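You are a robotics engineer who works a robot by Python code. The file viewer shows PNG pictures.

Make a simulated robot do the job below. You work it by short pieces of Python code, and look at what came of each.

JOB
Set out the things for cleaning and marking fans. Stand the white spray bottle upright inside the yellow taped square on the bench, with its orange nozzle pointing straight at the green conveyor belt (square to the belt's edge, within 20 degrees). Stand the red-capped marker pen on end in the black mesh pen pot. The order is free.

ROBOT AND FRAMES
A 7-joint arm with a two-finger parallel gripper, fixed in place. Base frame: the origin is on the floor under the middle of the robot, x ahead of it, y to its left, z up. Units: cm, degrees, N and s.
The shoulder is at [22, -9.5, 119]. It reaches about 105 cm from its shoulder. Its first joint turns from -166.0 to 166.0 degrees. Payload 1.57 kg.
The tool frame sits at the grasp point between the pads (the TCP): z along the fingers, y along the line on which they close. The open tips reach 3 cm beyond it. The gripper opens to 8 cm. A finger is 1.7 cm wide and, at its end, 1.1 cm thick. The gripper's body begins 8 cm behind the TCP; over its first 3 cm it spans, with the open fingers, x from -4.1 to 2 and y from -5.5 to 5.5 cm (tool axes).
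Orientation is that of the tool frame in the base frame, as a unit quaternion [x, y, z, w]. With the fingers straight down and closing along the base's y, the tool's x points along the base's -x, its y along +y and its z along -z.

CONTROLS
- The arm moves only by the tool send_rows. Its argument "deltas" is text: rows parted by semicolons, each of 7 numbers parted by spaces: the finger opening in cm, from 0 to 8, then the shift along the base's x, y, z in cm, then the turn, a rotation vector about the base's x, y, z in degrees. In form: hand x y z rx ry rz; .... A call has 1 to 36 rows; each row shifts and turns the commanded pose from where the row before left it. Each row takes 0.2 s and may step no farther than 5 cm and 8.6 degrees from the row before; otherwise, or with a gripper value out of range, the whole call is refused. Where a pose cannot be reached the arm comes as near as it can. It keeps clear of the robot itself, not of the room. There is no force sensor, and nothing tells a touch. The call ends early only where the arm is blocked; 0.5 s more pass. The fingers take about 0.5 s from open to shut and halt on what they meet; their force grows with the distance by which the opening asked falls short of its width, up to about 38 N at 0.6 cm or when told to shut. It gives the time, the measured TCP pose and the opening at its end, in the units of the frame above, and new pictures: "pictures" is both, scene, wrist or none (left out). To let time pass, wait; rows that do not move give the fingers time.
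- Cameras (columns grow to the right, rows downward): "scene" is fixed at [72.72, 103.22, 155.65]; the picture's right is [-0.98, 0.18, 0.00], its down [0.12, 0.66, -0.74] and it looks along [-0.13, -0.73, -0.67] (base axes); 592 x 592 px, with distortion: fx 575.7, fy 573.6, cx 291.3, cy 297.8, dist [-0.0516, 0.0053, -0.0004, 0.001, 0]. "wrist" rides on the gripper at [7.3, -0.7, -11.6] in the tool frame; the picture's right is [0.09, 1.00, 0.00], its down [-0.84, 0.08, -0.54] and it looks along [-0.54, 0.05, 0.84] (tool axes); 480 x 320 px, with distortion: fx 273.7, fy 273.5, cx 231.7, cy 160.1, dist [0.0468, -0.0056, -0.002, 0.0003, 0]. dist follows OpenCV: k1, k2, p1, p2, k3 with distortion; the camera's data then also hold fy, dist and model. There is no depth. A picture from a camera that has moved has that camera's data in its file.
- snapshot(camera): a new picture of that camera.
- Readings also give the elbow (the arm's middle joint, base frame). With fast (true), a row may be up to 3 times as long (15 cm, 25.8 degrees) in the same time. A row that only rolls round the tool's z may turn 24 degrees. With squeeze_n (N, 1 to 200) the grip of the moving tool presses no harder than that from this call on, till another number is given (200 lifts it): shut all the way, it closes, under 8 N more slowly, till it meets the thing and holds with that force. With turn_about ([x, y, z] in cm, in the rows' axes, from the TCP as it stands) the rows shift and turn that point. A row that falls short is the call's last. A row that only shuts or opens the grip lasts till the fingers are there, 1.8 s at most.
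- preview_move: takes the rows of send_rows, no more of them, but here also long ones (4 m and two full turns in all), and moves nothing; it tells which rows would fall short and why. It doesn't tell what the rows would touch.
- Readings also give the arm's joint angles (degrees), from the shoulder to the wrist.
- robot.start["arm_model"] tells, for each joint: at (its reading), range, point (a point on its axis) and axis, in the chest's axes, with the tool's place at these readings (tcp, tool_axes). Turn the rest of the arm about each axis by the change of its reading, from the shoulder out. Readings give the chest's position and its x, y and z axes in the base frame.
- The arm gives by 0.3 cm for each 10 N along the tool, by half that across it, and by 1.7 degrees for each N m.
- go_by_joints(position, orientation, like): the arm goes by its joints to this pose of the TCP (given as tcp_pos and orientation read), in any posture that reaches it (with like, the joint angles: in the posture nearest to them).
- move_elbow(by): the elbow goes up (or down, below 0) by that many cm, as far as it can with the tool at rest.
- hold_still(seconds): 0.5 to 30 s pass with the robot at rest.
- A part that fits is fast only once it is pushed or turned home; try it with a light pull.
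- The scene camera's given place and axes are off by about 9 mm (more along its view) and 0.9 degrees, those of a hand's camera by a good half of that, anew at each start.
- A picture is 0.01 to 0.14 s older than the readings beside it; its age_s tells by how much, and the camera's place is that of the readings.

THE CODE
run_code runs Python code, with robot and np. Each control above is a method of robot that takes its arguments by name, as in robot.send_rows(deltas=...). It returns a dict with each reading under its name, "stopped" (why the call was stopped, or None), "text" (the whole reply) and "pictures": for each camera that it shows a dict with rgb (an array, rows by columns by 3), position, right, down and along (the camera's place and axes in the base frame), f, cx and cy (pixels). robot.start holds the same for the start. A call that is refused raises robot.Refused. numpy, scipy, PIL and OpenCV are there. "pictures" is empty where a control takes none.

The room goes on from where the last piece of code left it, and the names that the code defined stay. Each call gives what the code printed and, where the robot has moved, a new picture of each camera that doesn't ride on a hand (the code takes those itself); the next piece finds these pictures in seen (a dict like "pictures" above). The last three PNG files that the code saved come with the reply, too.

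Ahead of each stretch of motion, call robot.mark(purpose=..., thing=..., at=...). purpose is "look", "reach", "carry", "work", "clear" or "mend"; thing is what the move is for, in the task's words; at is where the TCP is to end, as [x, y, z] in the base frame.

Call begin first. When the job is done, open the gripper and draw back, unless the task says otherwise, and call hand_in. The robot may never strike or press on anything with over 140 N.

Request:
begin()

```text
The code runs in /workdir/runs/start0.
time: 0.0
tcp_pos: [35.78, 29.05, 112.22]
orientation: [-0.001, 1.0, 0.0, -0.001]
grip_width: 8.0
joint angles: [-69.5, 10.9, 1.0, 127.4, -13.0, 48.6, 57.9]
elbow: [25.88, 2.08, 161.23]
chest position: [22.1, -0.03, 118.92]
chest axes: [[1.0, 0.0, -0.0007], [0.0, 1.0, -0.0002], [0.0007, 0.0002, 1.0]]
at 0 s; pictures: scene
```

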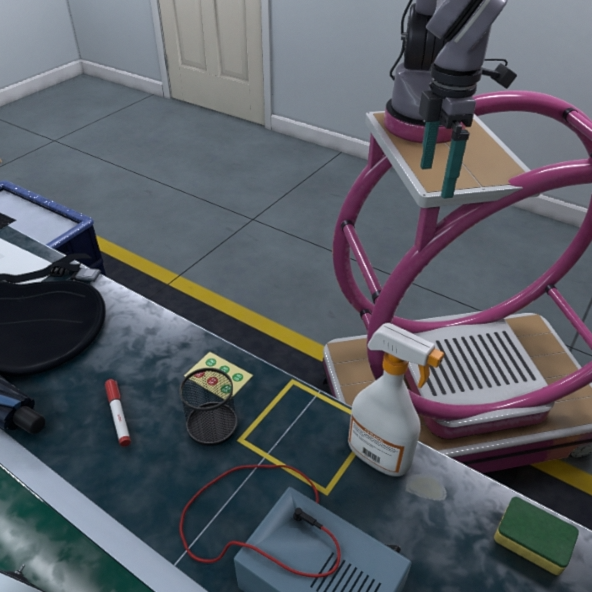

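```python
import numpy as np, cv2
from PIL import Image
print(robot.start.keys())
for k,v in robot.start.items():
    if k!='pictures': print(k, v)
for k,v in robot.start['pictures'].items():
    print(k,{a:b for a,b in v.items() if a!='rgb'})
w=robot.snapshot(camera='wrist')
print(w.keys())
pw=w['pictures']['wrist']
print({a:b for a,b in pw.items() if a!='rgb'})
Image.fromarray(pw['rgb']).resize((960,640),Image.LANCZOS).save('w0.png')
s=robot.snapshot(camera='scene')['pictures']['scene']
Image.fromarray(s['rgb']).resize((1184,1184),Image.LANCZOS).save('s0.png')
```

```text
dict_keys(['stopped', 'text', 'time', 'tcp_pos', 'orientation', 'grip_width', 'joint angles', 'elbow', 'chest position', 'chest axes', 'pictures', 'arm_model'])
stopped None
text time: 0.0
tcp_pos: [35.78, 29.05, 112.22]
orientation: [-0.001, 1.0, 0.0, -0.001]
grip_width: 8.0
joint angles: [-69.5, 10.9, 1.0, 127.4, -13.0, 48.6, 57.9]
elbow: [25.88, 2.08, 161.23]
chest position: [22.1, -0.03, 118.92]
chest axes: [[1.0, 0.0, -0.0007], [0.0, 1.0, -0.0002], [0.0007, 0.0002, 1.0]]
time 0.0
tcp_pos [35.78, 29.05, 112.22]
orientation [-0.001, 1.0, 0.0, -0.001]
grip_width 8.0
joint angles [-69.5, 10.9, 1.0, 127.4, -13.0, 48.6, 57.9]
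elbow [25.88, 2.08, 161.23]
chest position [22.1, -0.03, 118.92]
chest axes [[1.0, 0.0, -0.0007], [0.0, 1.0, -0.0002], [0.0007, 0.0002, 1.0]]
arm_model {'at': [-69.48, 10.9, 0.97, 127.36, -13.0, 48.6, 57.92], 'range': [[-164.0, 164.0], [-84.0, 118.0], [-147.0, 147.0], [2.0, 147.0], [-164.0, 164.0], [-164.0, 164.0], [-172.0, 172.0]], 'point': [[-0.07, -9.52, -14.94], [-0.08, -9.52, 0.06], [0.77, -7.21, 12.87], [4.1, 1.92, 41.98], [7.85, 12.52, 35.48], [13.65, 28.98, 15.93], [13.65, 28.98, 8.93]], 'axis': [[0.0007, 0.0002, -1.0], [-0.9365, 0.3506, -0.0006], [0.0656, 0.1769, 0.982], [-0.9422, 0.3349, 0.0026], [0.2212, 0.6283, -0.7459], [-0.7333, 0.46, -0.5006], [0.0007, 0.0001, -1.0]], 'slides': [False, False, False, False, False, False, False], 'tcp': [13.66, 28.99, -6.57], 'tool_axes': [[-1.0, 0.0, -0.0007], [0.0, 1.0, 0.0001], [0.0007, 0.0001, -1.0]]}
scene {'position': array([ 72.72, 103.22, 155.65]), 'right': array([-0.9841,  0.1779,  0.    ]), 'down': array([ 0.1196,  0.6614, -0.7405]), 'along': array([-0.1317, -0.7287, -0.6721]), 'f': 575.7, 'cx': 291.3, 'cy': 297.8, 'fy': 573.6, 'dist': array([-0.0516,  0.0053, -0.0004,  0.001 ,  0.    ]), 'model': 'radial', 'age_s': 0.116}
wrist {'position': array([ 28.65,  28.2 , 123.86]), 'right': array([-9.160e-02,  9.958e-01, -8.000e-04]), 'down': array([0.8386, 0.0776, 0.5393]), 'along': array([ 0.5371,  0.0488, -0.8422]), 'f': 273.7, 'cx': 231.7, 'cy': 160.1, 'fy': 273.5, 'dist': array([ 0.0468, -0.0056, -0.002 ,  0.0003,  0.    ]), 'model': 'radial', 'age_s': 0.034}
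dict_keys(['stopped', 'text', 'taken', 'pictures'])
{'position': array([ 28.65,  28.2 , 123.86]), 'right': array([-9.160e-02,  9.958e-01, -8.000e-04]), 'down': array([0.8386, 0.0776, 0.5393]), 'along': array([ 0.5371,  0.0488, -0.8422]), 'f': 273.7, 'cx': 231.7, 'cy': 160.1, 'fy': 273.5, 'dist': array([ 0.0468, -0.0056, -0.002 ,  0.0003,  0.    ]), 'model': 'radial', 'age_s': 0.034}
at 0 s; pictures: w0.png, s0.png
```

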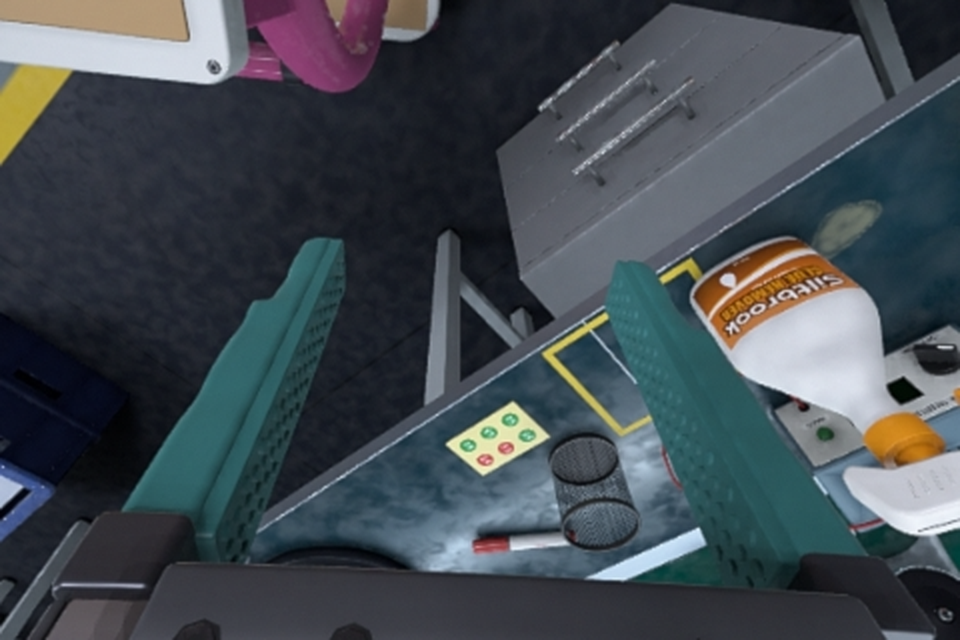

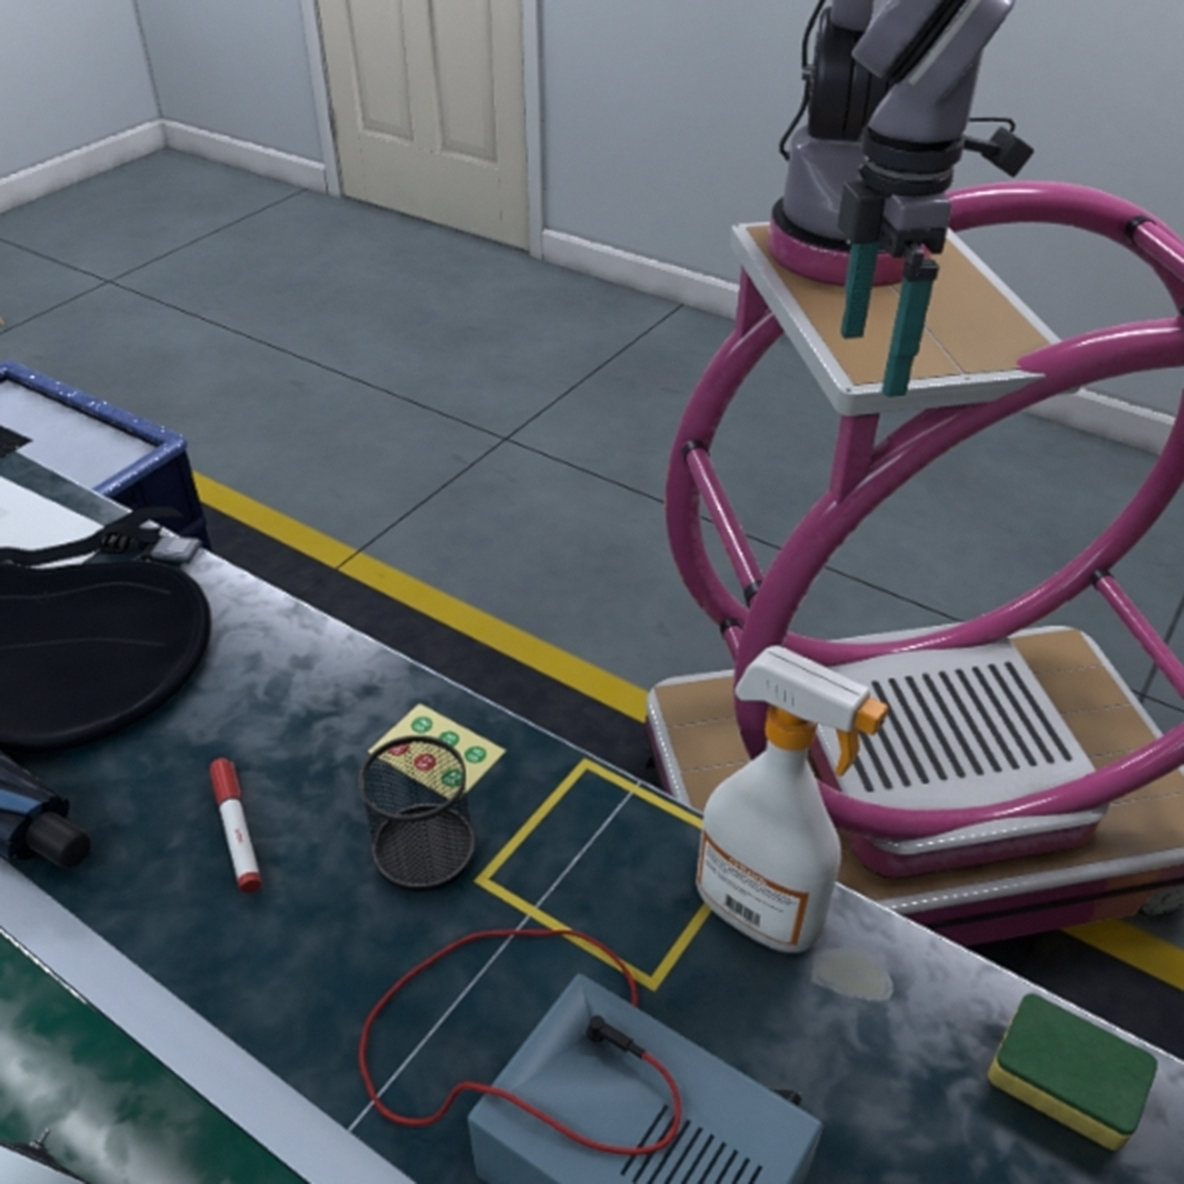

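```python
from scipy.spatial.transform import Rotation as Rot
from PIL import ImageDraw
def K(c): return np.array([[c['f'],0,c['cx']],[0,c.get('fy',c['f']),c['cy']],[0,0,1.]])
def Rc(c): return np.array([c['right'],c['down'],c['along']],float)
def ray(c,u,v):
    n=cv2.undistortPoints(np.array([[[u,v]]],float),K(c),np.array(c['dist'],float))[0,0]
    d=Rc(c).T@np.array([n[0],n[1],1]); return np.array(c['position'],float),d/np.linalg.norm(d)
def onz(c,u,v,z):
    o,d=ray(c,u,v); return o+d*(z-o[2])/d[2]
def proj(c,P):
    P=np.atleast_2d(np.array(P,float)); q=(P-c['position'])@Rc(c).T
    return cv2.projectPoints(q,np.zeros(3),np.zeros(3),K(c),np.array(c['dist'],float))[0][:,0]
def tri(obs):
    A=np.zeros((3,3));b=np.zeros(3);rs=[]
    for c,u,v in obs:
        o,d=ray(c,u,v);M=np.eye(3)-np.outer(d,d);A+=M;b+=M@o;rs.append((o,M))
    p=np.linalg.solve(A,b); return p,[round(float(np.linalg.norm(M@(p-o))),2) for o,M in rs]
def crop(c,x0,y0,x1,y1,k,name,pts=None,step=10):
    im=Image.fromarray(c['rgb']).crop((x0,y0,x1,y1)).resize(((x1-x0)*k,(y1-y0)*k),Image.BICUBIC)
    d=ImageDraw.Draw(im)
    for x in range((x0//step+1)*step,x1,step):
        X=(x-x0+.5)*k; d.line([(X,0),(X,8)],fill=(255,255,0)); d.text((X+2,8),str(x),fill=(255,255,0))
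    for y in range((y0//step+1)*step,y1,step):
        Y=(y-y0+.5)*k; d.line([(0,Y),(8,Y)],fill=(255,255,0)); d.text((10,Y-5),str(y),fill=(255,255,0))
    if pts is not None:
        for u,v in pts:
            X=(u-x0+.5)*k;Y=(v-y0+.5)*k; d.ellipse([X-2,Y-2,X+2,Y+2],fill=(255,0,255))
    im.save(name)
S0=s;W0=pw
crop(S0,90,330,270,470,6,'a.png')
crop(S0,225,310,465,510,5,'b.png')
crop(W0,210,105,480,300,4,'c.png')
```

```text
at 0 s; pictures: a.png, b.png, c.png
```

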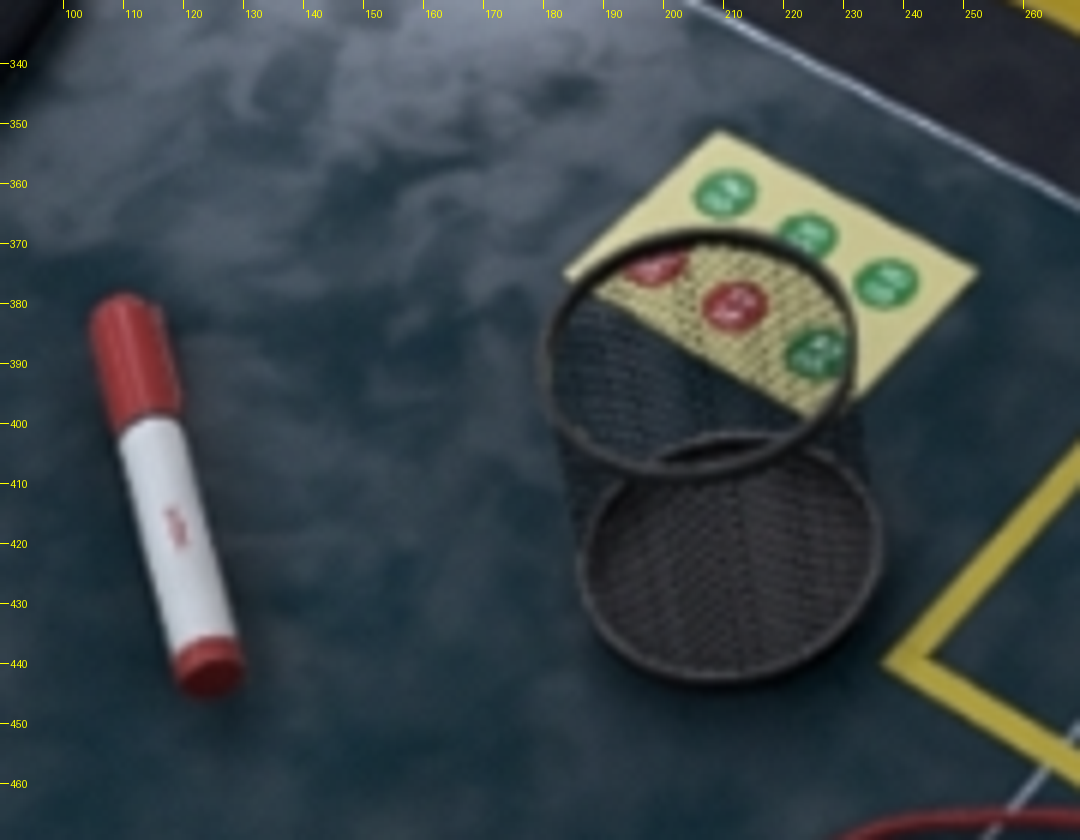

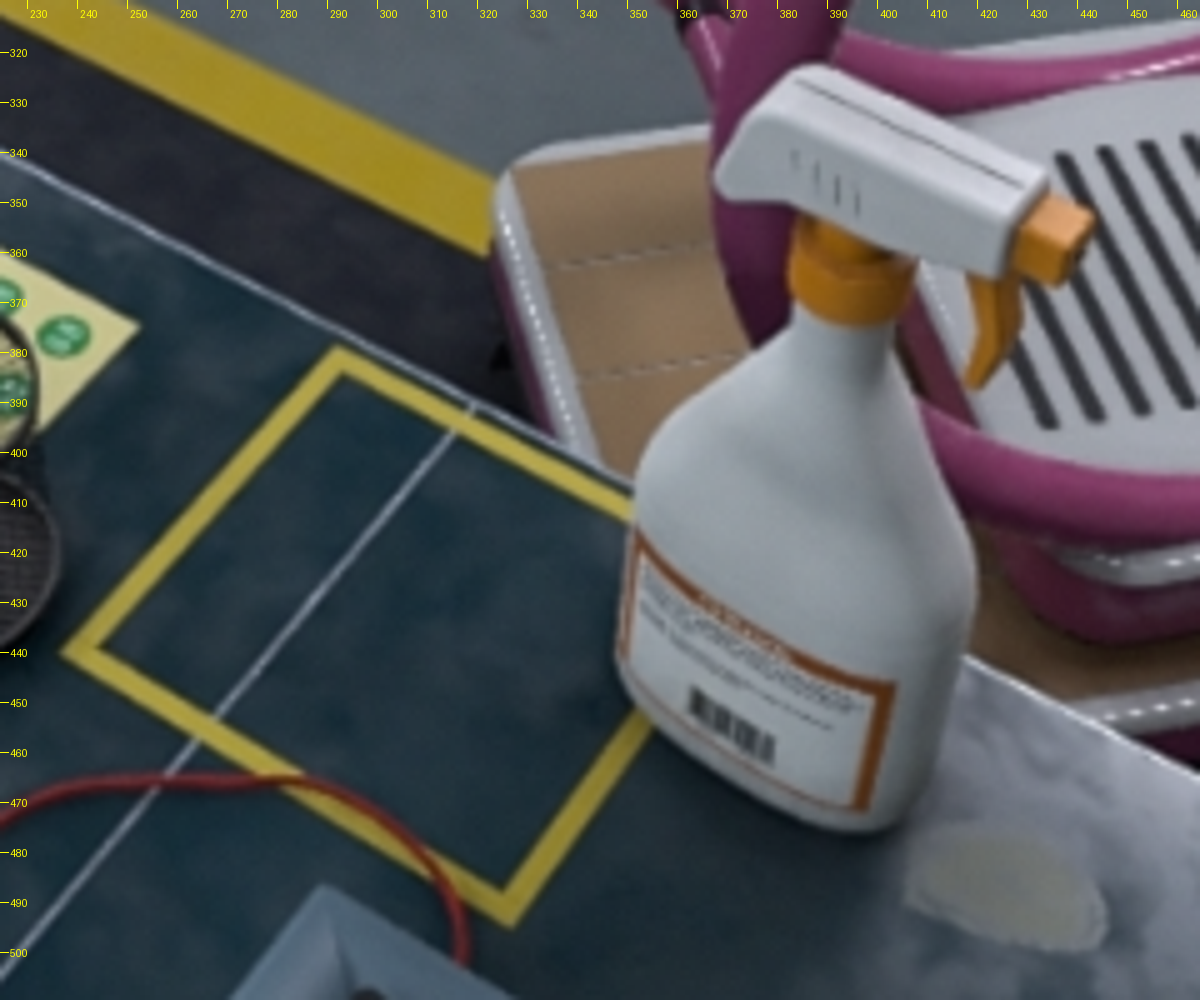

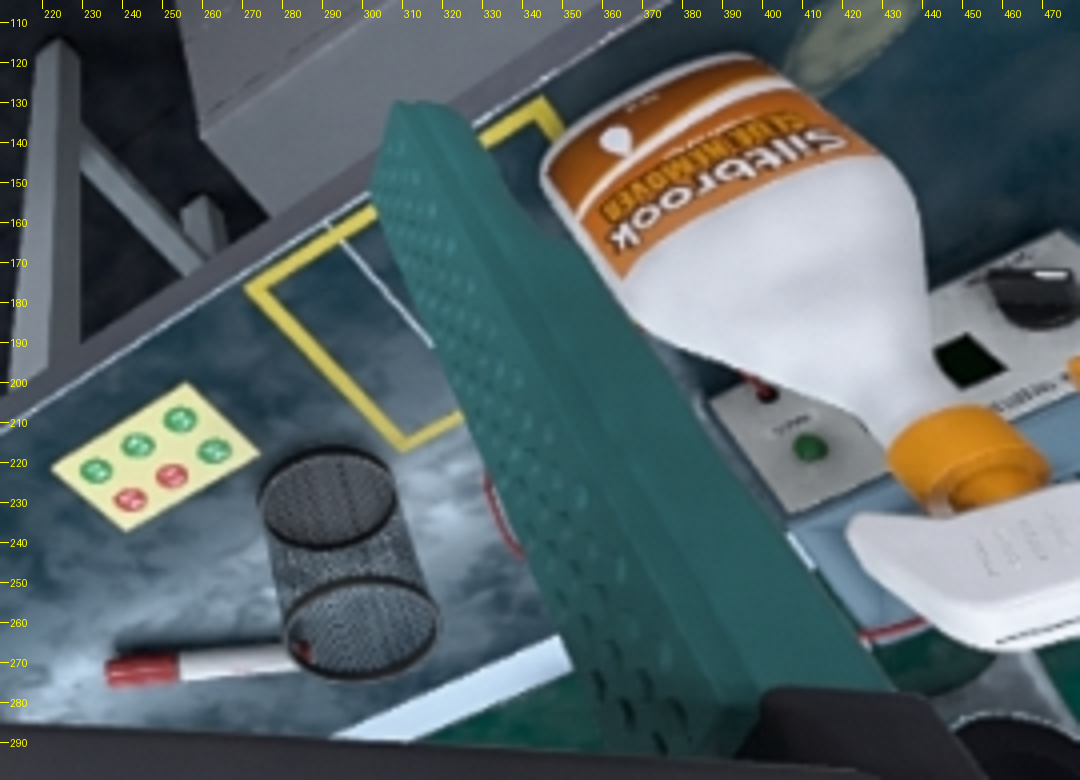

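```python
pairs={'A':((209.2,351.0),(222.0,221.2)),'B':((252.5,374.6),(255.8,200.0)),'D':((183.3,375.0),(241,237.2)),
'sq1':((291.7,378.5),(270.2,175.8)),'sq2':((236.3,439.8),(309.8,217.6)),
'g1':((210.3,361.7),(233.2,221.9)),'g3':((237,376.7),(254.3,209.2)),'r2':((211.8,380.5),(252.3,223.3)),
'potbot':((211.2,422.5),(291.2,228.8)),'pottop':((205.7,388.3),(299.7,261.5)),
'capend':((109.7,380.5),(236,272.2)),'capjoin':((114.4,401),(254,271)),'tail':((124.3,442.5),(286.5,268)),
'collar':((395,365),(451,219))}
for k,(a,b) in pairs.items():
    p,r=tri([(S0,*a),(W0,*b)]); print(k,p.round(2),r)
```

```text
A [74.92 30.26 77.78] [0.15, 0.15]
B [67.84 37.2  77.72] [0.15, 0.15]
D [79.84 35.23 77.8 ] [0.14, 0.14]
sq1 [61.18 39.26 77.61] [0.1, 0.1]
sq2 [72.07 50.23 77.68] [0.05, 0.05]
g1 [74.92 32.88 77.75] [0.16, 0.16]
g3 [70.57 37.23 77.74] [0.14, 0.14]
r2 [74.98 37.35 77.77] [0.12, 0.12]
potbot [75.69 46.56 78.1 ] [0.0, 0.0]
pottop [75.69 46.66 87.06] [0.02, 0.02]
capend [92.32 35.17 78.69] [0.02, 0.02]
capjoin [91.33 39.83 78.71] [0.04, 0.04]
tail [89.54 48.18 78.44] [0.09, 0.09]
collar [50.64 56.97 98.92] [0.02, 0.02]
at 0 s; pictures: none, as the robot has not moved
```

```python
ZB=77.7
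def topdown(c,z,x0,x1,y0,y1,k,name):
    # image: right=+x, up=+y
    xs=np.arange(x0,x1,1/k);ys=np.arange(y1,y0,-1/k)
    X,Y=np.meshgrid(xs,ys);P=np.stack([X,Y,np.full_like(X,z)],-1).reshape(-1,3)
    uv=proj(c,P).reshape(X.shape+(2,)).astype(np.float32)
    q=((P-c['position'])@Rc(c).T); bad=((q[:,2]<=0)|(np.hypot(q[:,0],q[:,1])>1.3*q[:,2])).reshape(X.shape)
    im=cv2.remap(c['rgb'],uv[...,0],uv[...,1],cv2.INTER_CUBIC); im[bad]=0
    im=Image.fromarray(im);d=ImageDraw.Draw(im)
    for x in range(int(np.ceil(x0/5)*5),int(x1),5):
        d.text(((x-x0)*k,0),str(x),fill=(255,255,0))
        for y in range(int(np.ceil(y0/5)*5),int(y1),5):
            d.ellipse([(x-x0)*k-1,(y1-y)*k-1,(x-x0)*k+1,(y1-y)*k+1],fill=(255,0,255))
    for y in range(int(np.ceil(y0/5)*5),int(y1),5): d.text((0,(y1-y)*k),str(y),fill=(255,255,0))
    im.save(name)
topdown(S0,ZB,25,115,10,90,12,'a.png')
topdown(W0,ZB,25,115,10,90,12,'b.png')
for n,uv in {'sq1':(291.7,378.5),'sq2':(236.3,439.8),'sq3':(326.7,495.3)}.items(): print(n,onz(S0,*uv,ZB))
print(onz(W0,345.2,128,ZB))
crop(S0,340,310,460,490,6,'c.png')
```

```text
sq1 [61.12211694 39.42508977 77.7       ]
sq2 [72.03703666 50.29066806 77.7       ]
sq3 [60.04427257 62.22369501 77.7       ]
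[49.16415768 51.0993023  77.7       ]
at 0 s; pictures: a.png, b.png, c.png
```

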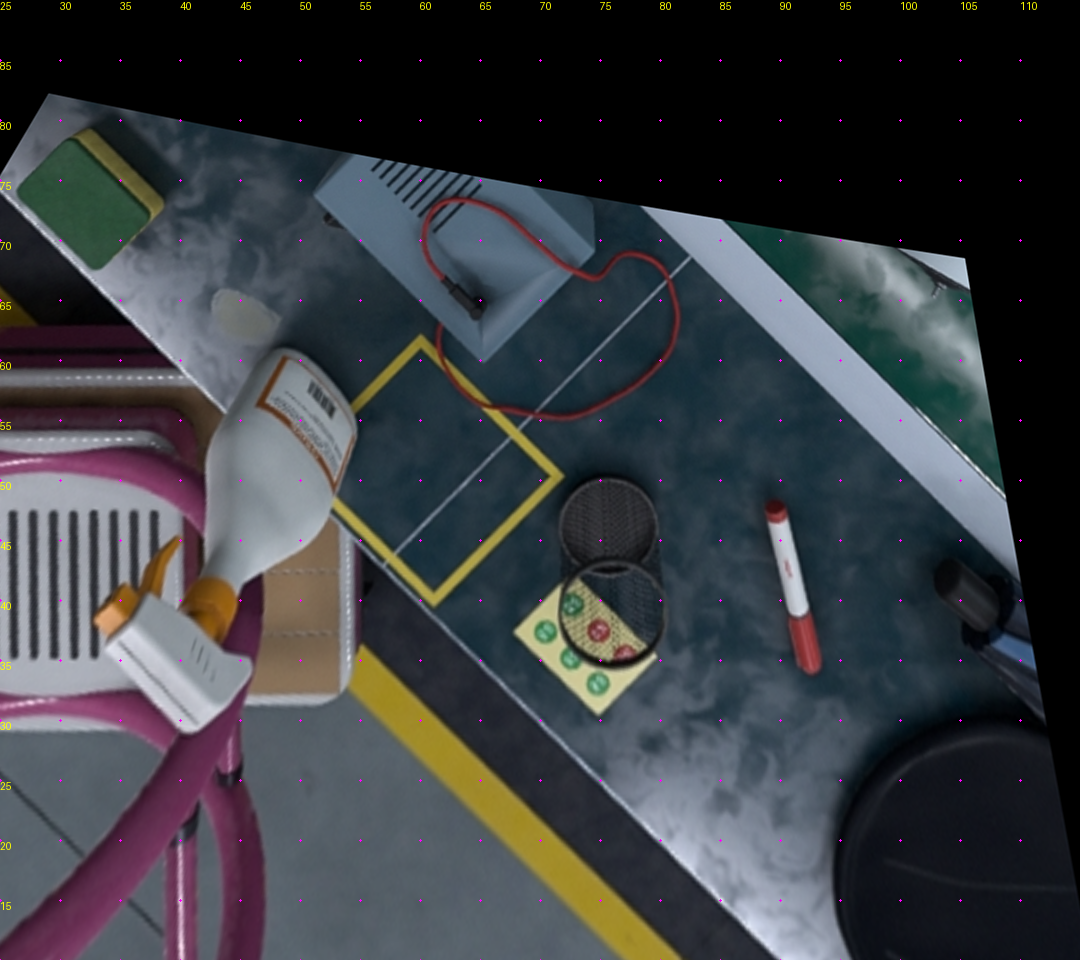

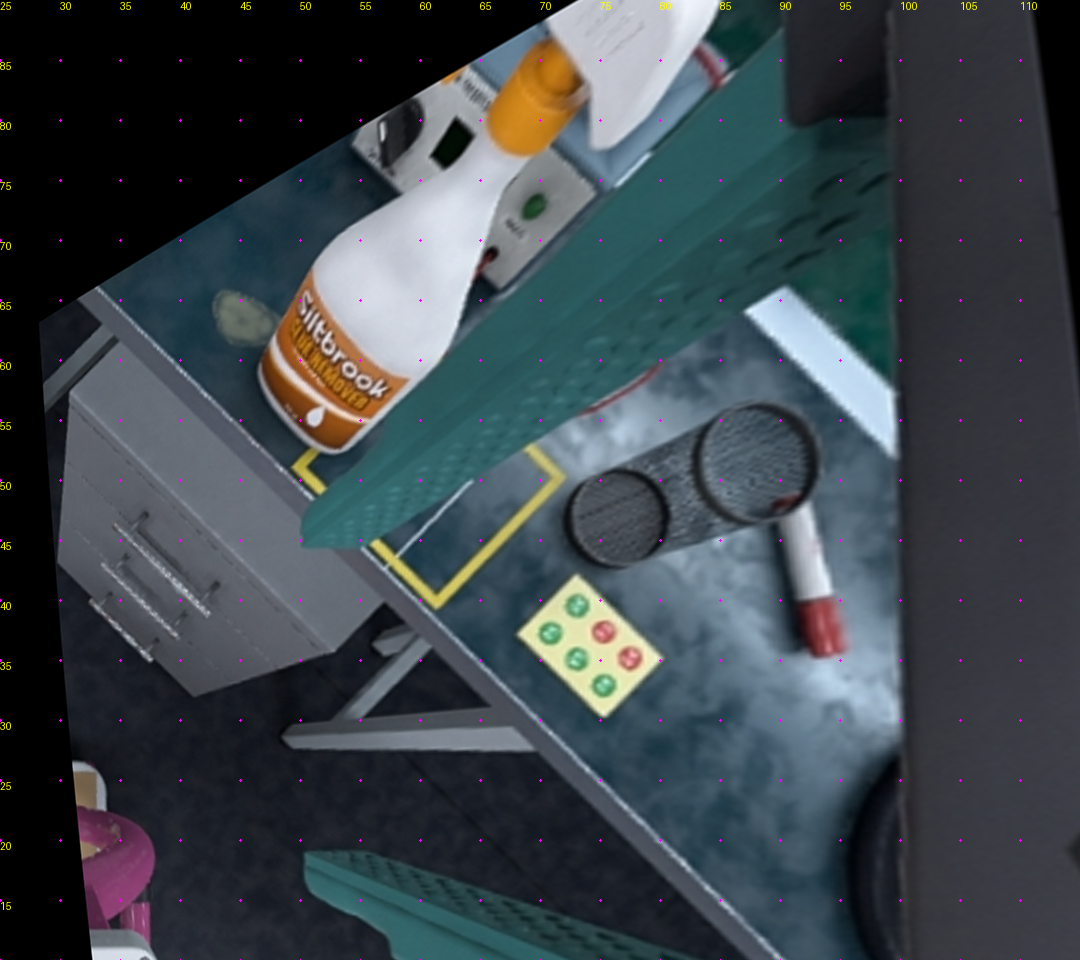

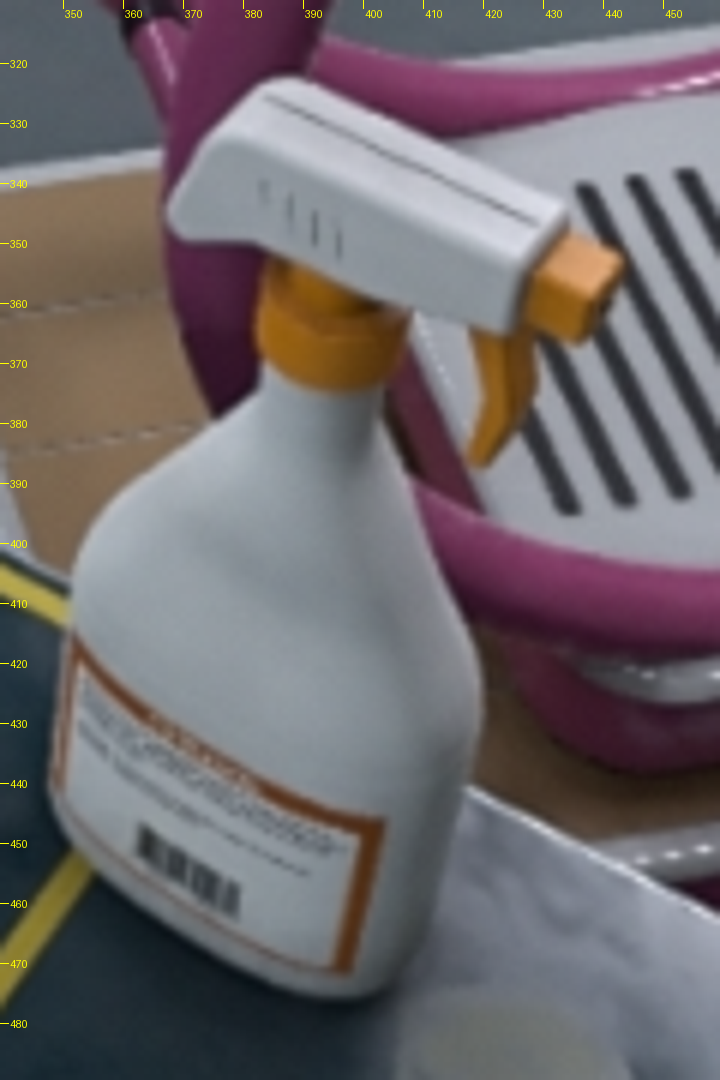

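```python
for k,(a,b) in {'ridge_back':((383.5,325.3),(458,264.5)),'boxtop':((289,486),(407,233)),'tailtip':((369,344),(422,236))}.items():
    p,r=tri([(S0,*a),(W0,*b)]); print(k,p.round(2),r)
p,r=tri([(S0,383.5,325.3),(W0,458,264.5)])
q=onz(S0,429,346.5,p[2]);print(q,np.degrees(np.arctan2(*(q-p)[1::-1])))
tips=[[35.78+dx,29.05+s_*dy,109.22] for s_ in(-1,1) for dx in(-.85,.85) for dy in (4,5.1)]
crop(S0,400,80,490,210,8,'a.png',pts=proj(S0,tips))
crop(W0,120,100,360,200,5,'b.png',pts=proj(W0,tips))
crop(S0,160,440,430,592,4,'c.png')
# belt edge
for uv in [(0,432),(207,591),(0,466),(154,591)]: print(uv,onz(S0,*uv,ZB+1))
```

```text
ridge_back [ 52.16  54.76 104.36] [0.01, 0.01]
boxtop [65.93 64.92 86.71] [0.21, 0.21]
tailtip [53.11 53.81 99.92] [0.26, 0.26]
[ 47.77674163  59.2873421  104.35880956] 134.11963653593847
(0, 432) [109.34284207  43.11003618  78.7       ]
(207, 591) [78.33038831 73.22983813 78.7       ]
(0, 466) [108.19999988  49.59198032  78.7       ]
(154, 591) [85.06981056 72.08747326 78.7       ]
at 0 s; pictures: a.png, b.png, c.png
```

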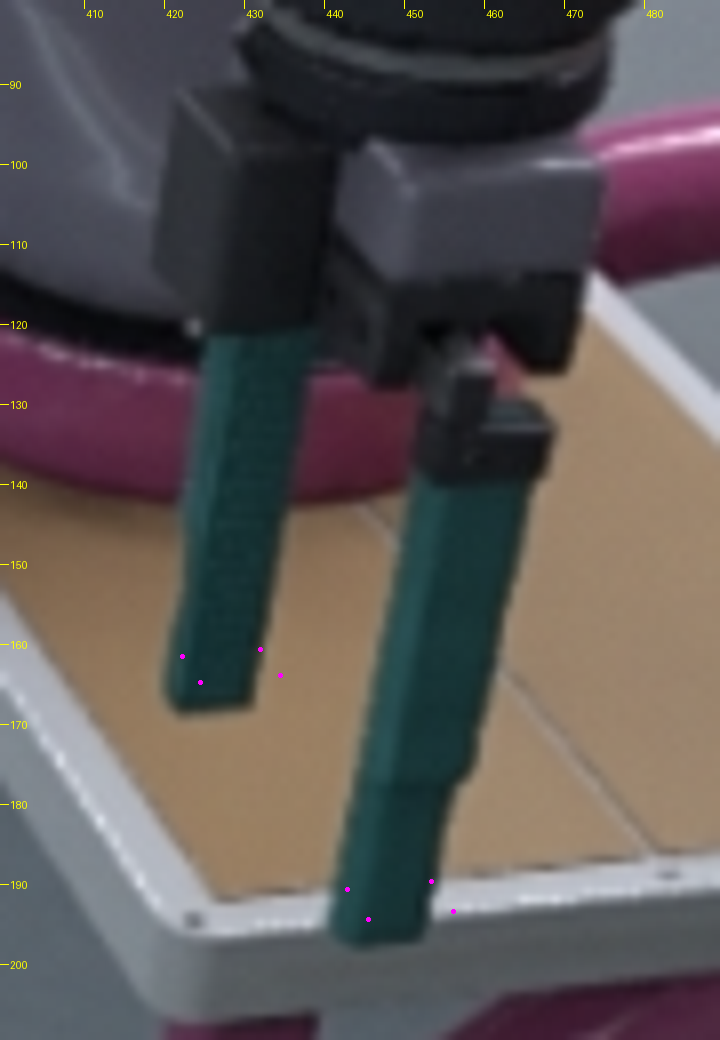

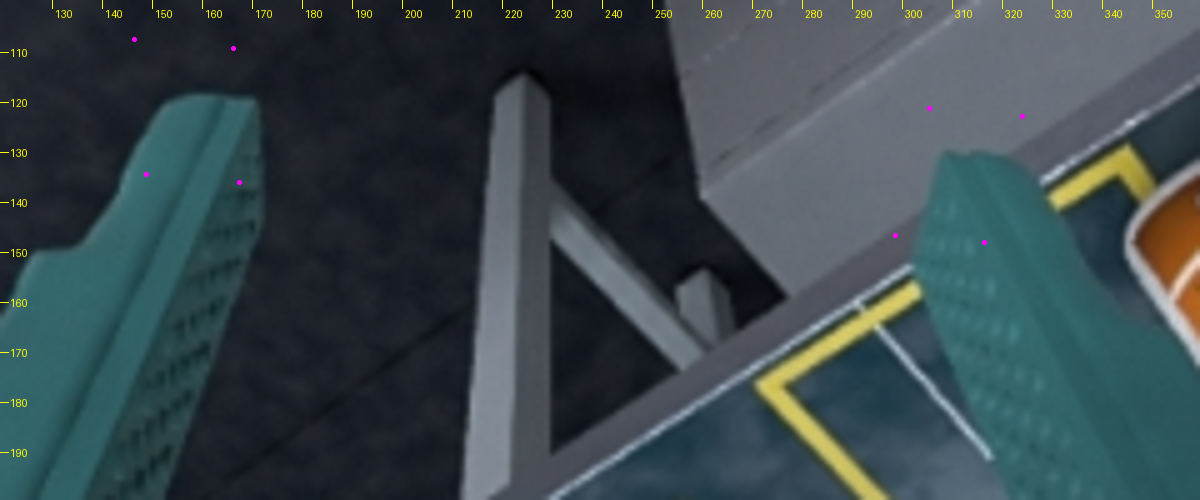

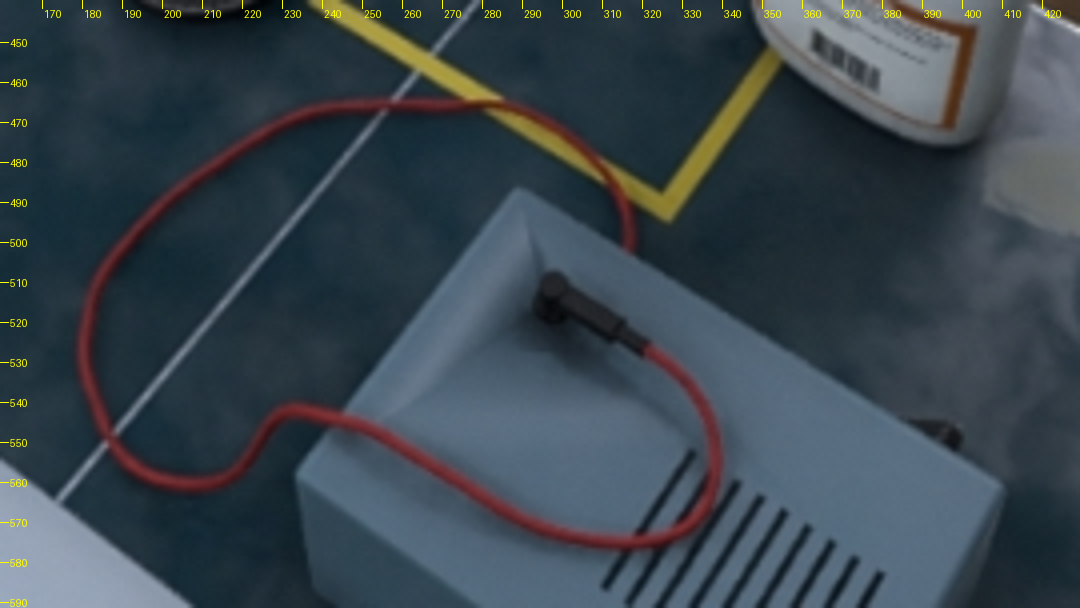

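```python
from scipy.spatial.transform import Slerp
from scipy.interpolate import CubicSpline, PchipInterpolator
AM=robot.start['arm_model'];CH=np.array(robot.start['chest position']);CA=np.array(robot.start['chest axes']).T
def fk(q):
    R=np.eye(3);t=np.zeros(3);pts=[]
    for i in range(7):
        a=np.array(AM['axis'][i]);a/=np.linalg.norm(a);p=np.array(AM['point'][i])
        pts.append(CH+CA@(R@p+t))
        Ri=Rot.from_rotvec(a*np.radians(q[i]-AM['at'][i])).as_matrix()
        t=R@(p-Ri@p)+t;R=R@Ri
    return CH+CA@(R@np.array(AM['tcp'])+t), CA@R@np.array(AM['tool_axes']).T, np.array(pts)
def azv(a): return np.array([np.cos(np.radians(a)),np.sin(np.radians(a)),0])
UP=np.array([0,0,1.])
def tool(xaz,tilt):
    # tilt>0: fingers lean toward xaz (camera on top)
    t=np.radians(tilt);z=-UP*np.cos(t)+azv(xaz)*np.sin(t);x=UP*np.sin(t)+azv(xaz)*np.cos(t)
    return Rot.from_matrix(np.array([x,np.cross(z,x),z]).T)
def rows_from(poses,p0,R0):
    out=[]
    for g,p,R in poses:
        d=np.array(p)-p0;r=np.degrees((R*R0.inv()).as_rotvec());out.append([g,*d,*r]);p0=np.array(p);R0=R
    return np.array(out)
def txt(rows): return '; '.join(' '.join(f'{v:.3f}' for v in r) for r in rows)
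P0=np.array(robot.start['tcp_pos']);R0=Rot.from_quat(robot.start['orientation'])
print(tool(180,0).as_quat())
def prev(keys,p0=None,R0_=None):
    r=robot.preview_move(deltas=txt(rows_from(keys,P0 if p0 is None else p0,R0 if R0_ is None else R0_)))
    print(r['text']);return r
kA=[(4,[93.5,28,90],tool(102,45)),(4,[92,36,80.3],tool(102,45)),(2,[90,38,92],tool(102,45)),(2,[76,47,103],tool(102,-45)),(2,[76,47,89],tool(102,-45))]
for i in (2,4,5): r=prev(kA[:i])
print(r.keys())
kB=kA+[(4,[74,54,99],tool(102,-45)),(6,[50.5,57,112],tool(134,0)),(6,[50.5,57,102],tool(134,0)),(6,[60.6,50.8,103],tool(45,0))]
for i in (8,9): r=prev(kB[:i])
```

```text
[ 6.123234e-17  1.000000e+00  0.000000e+00 -0.000000e+00]
every row is in reach
would fall short: row 4 (row 4: the arm is stretched; short by 6.6 cm and 30.0 degrees; no clear posture reaches the last pose from here)
would fall short: row 4, 5 (row 4: the arm is stretched; short by 6.6 cm and 30.0 degrees; no clear posture reaches the last pose from here)
dict_keys(['stopped', 'text', 'would fall short', 'pictures'])
would fall short: row 4, 5, 6, 7 (row 4: the arm is stretched; short by 6.6 cm and 30.0 degrees; another posture of the arm reaches the last pose)
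would fall short: row 4, 5, 6, 7 (row 4: the arm is stretched; short by 6.6 cm and 30.0 degrees; another posture of the arm reaches the last pose)
at 0 s; pictures: scene
```

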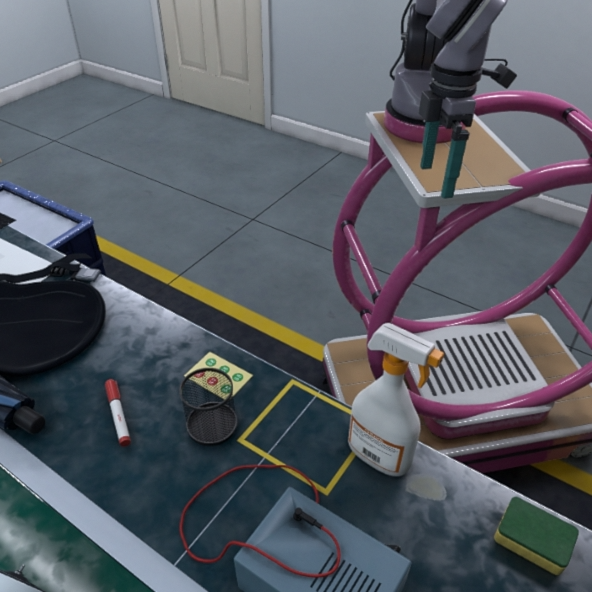

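```python
def wrist_d(p,R): return np.linalg.norm(np.array(p)-22.5*R.as_matrix()[:,2]-np.array([22.02,-9.55,118.98]))
def path(keys,p0,R0_,g0,vmax=4.0,wmax=7.0,nmin=3,ease=2.5):
    # keys: (grip,pos,Rot); smooth curve through all of them
    Ps=np.array([p0]+[k[1] for k in keys],float);Rs=Rot.concatenate([R0_]+[k[2] for k in keys]);G=[g0]+[k[0] for k in keys]
    c=[max(np.linalg.norm(Ps[i+1]-Ps[i])/vmax,np.degrees((Rs[i+1]*Rs[i].inv()).magnitude())/wmax,1e-3) for i in range(len(keys))]
    t=np.r_[0,np.cumsum(c)]
    fp=PchipInterpolator(t,Ps) if len(keys)>1 else (lambda u:Ps[0]+np.outer(u/t[-1],Ps[1]-Ps[0]))
    fr=Slerp(t,Rs)
    u=np.linspace(0,t[-1],800);pp=fp(u);rr=fr(u)
    ds=np.maximum(np.linalg.norm(np.diff(pp,axis=0),axis=1)/vmax,np.degrees((rr[1:]*rr[:-1].inv()).magnitude())/wmax)+1e-9
    S=np.r_[0,np.cumsum(ds)]
    n=nmin
    while True:
        i=np.arange(n)+.5;v=np.minimum(1,np.minimum(i,n-i)/ease)
        if v.sum()>=S[-1]: break
        n+=1
    uu=np.clip(np.interp(np.cumsum(v)/v.sum()*S[-1],S,u),0,t[-1])
    return [(float(np.interp(a,t,G)),b,fr(a)) for a,b in zip(uu,fp(uu))]
Rg=tool(95,45);zg=Rg.as_matrix()[:,2]
G=np.array([92.1,35.3,80.3]);PRE=G-10*zg
print(wrist_d(G,Rg),wrist_d(PRE,Rg))
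Rp=tool(200,-45)
kA=[(4,PRE,Rg),(4,G,Rg),(2,G+[-3,0,9],Rg),(2,[76,47,103],Rp),(2,[76,47,91],Rp),(4,[70,45,99],Rp),(6,[50.5,57,112],tool(134,0)),(6,[50.5,57,102],tool(134,0)),(6,[60.6,50.8,103],tool(45,0))]
r=prev(kA)
for k in kA: print(round(wrist_d(k[1],k[2]),1),end=' ')
ps=path([(4,PRE,Rg)],P0,R0,8)
rows=rows_from(ps,P0,R0);print(len(rows));print(robot.preview_move(deltas=txt(rows))['text'])
```

```text
80.41762845505703 76.97073712519494
every row is in reach
77.0 80.4 75.6 64.3 65.4 59.3 74.0 72.6 71.9 18
every row is in reach
at 0 s; pictures: scene
```

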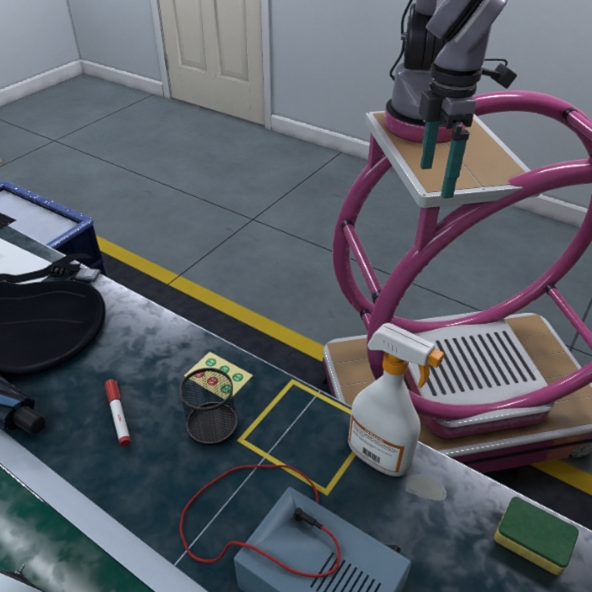

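```python
LOG=[]
def state(r): return np.array(r['tcp_pos'],float),Rot.from_quat(r['orientation'])
CMD=[P0.copy(),R0,8.0]
def go(ps,pictures='both',**kw):
    rows=rows_from(ps,CMD[0],CMD[1])
    r=robot.send_rows(deltas=txt(rows),pictures=pictures,**kw)
    CMD[0]=np.array(ps[-1][1],float);CMD[1]=ps[-1][2];CMD[2]=ps[-1][0]
    print(r['text']);p,R=state(r)
    print('err',(p-CMD[0]).round(2),np.degrees((R*CMD[1].inv()).as_rotvec()).round(2))
    LOG.append(r);return r
robot.mark(purpose='reach',thing='red-capped marker pen',at=[round(float(v),1) for v in G])
r1=go(ps)
S1=r1['pictures']['scene'];W1=r1['pictures']['wrist']
crop(W1,0,0,480,320,2,'a.png',step=20)
crop(S1,20,230,200,460,5,'b.png')
```

```text
time: 5.2
tcp_pos: [92.48, 28.15, 87.41]
orientation: [0.625, 0.682, 0.257, -0.279]
grip_width: 3.98
joint angles: [-15.8, 76.1, 2.7, 54.3, 36.9, 63.4, 48.9]
elbow: [63.65, 2.22, 125.44]
joints allow a turn about the tool's z of: [130.0, -260.0]
chest position: [22.06, 0.07, 118.93]
chest axes: [[1.0, 0.0, -0.0012], [0.0, 1.0, 0.0], [0.0012, 0.0, 1.0]]
err [-0.24 -0.11  0.04] [-0.4  -0.14 -0.05]
at 5 s; pictures: scene, a.png, b.png
```

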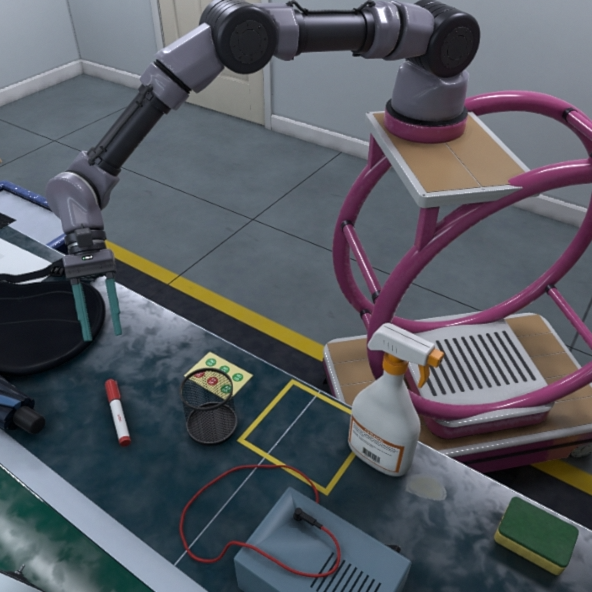

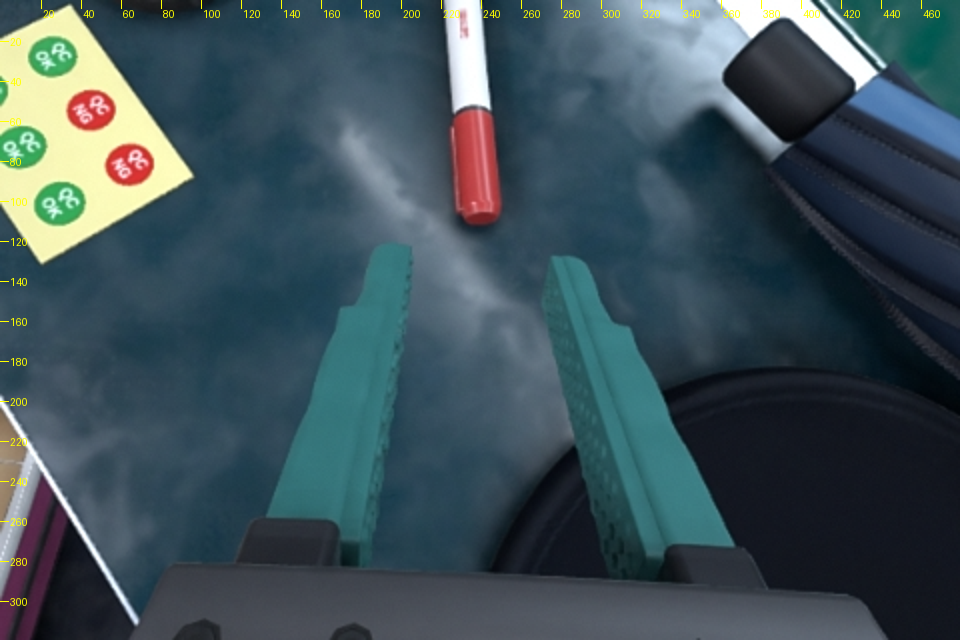

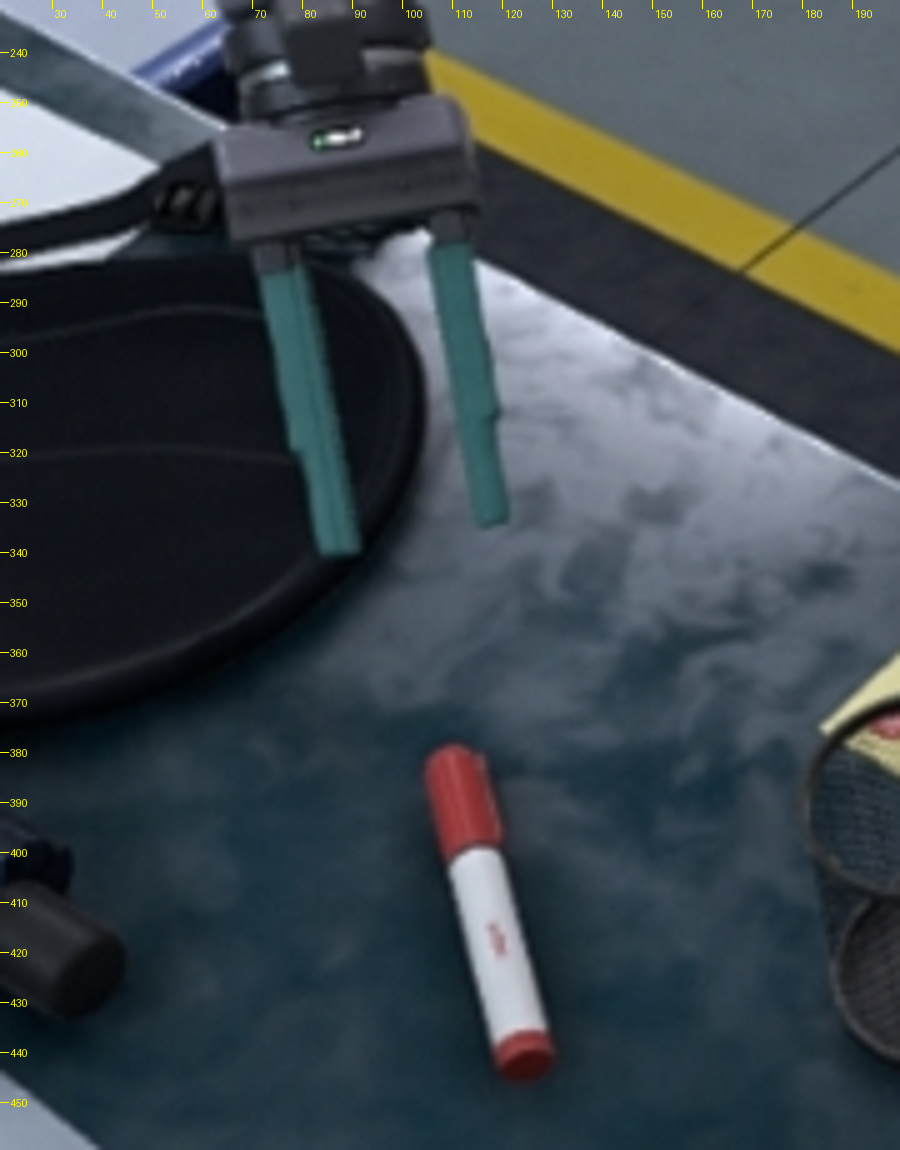

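```python
crop(W1,0,0,110,140,7,'a.png')
crop(W1,170,0,320,175,6,'b.png')
crop(S1,70,305,135,350,14,'c.png',step=5)
print({a:b for a,b in W1.items() if a!='rgb'})
```

```text
{'position': array([ 92.3 ,  25.03, 100.8 ]), 'right': array([0.9859, 0.1536, 0.0653]), 'down': array([ 0.1638, -0.9655, -0.2024]), 'along': array([ 0.032 ,  0.2103, -0.9771]), 'f': 273.7, 'cx': 231.7, 'cy': 160.1, 'fy': 273.5, 'dist': array([ 0.0468, -0.0056, -0.002 ,  0.0003,  0.    ]), 'model': 'radial', 'age_s': 0.044}
at 5 s; pictures: a.png, b.png, c.png
```

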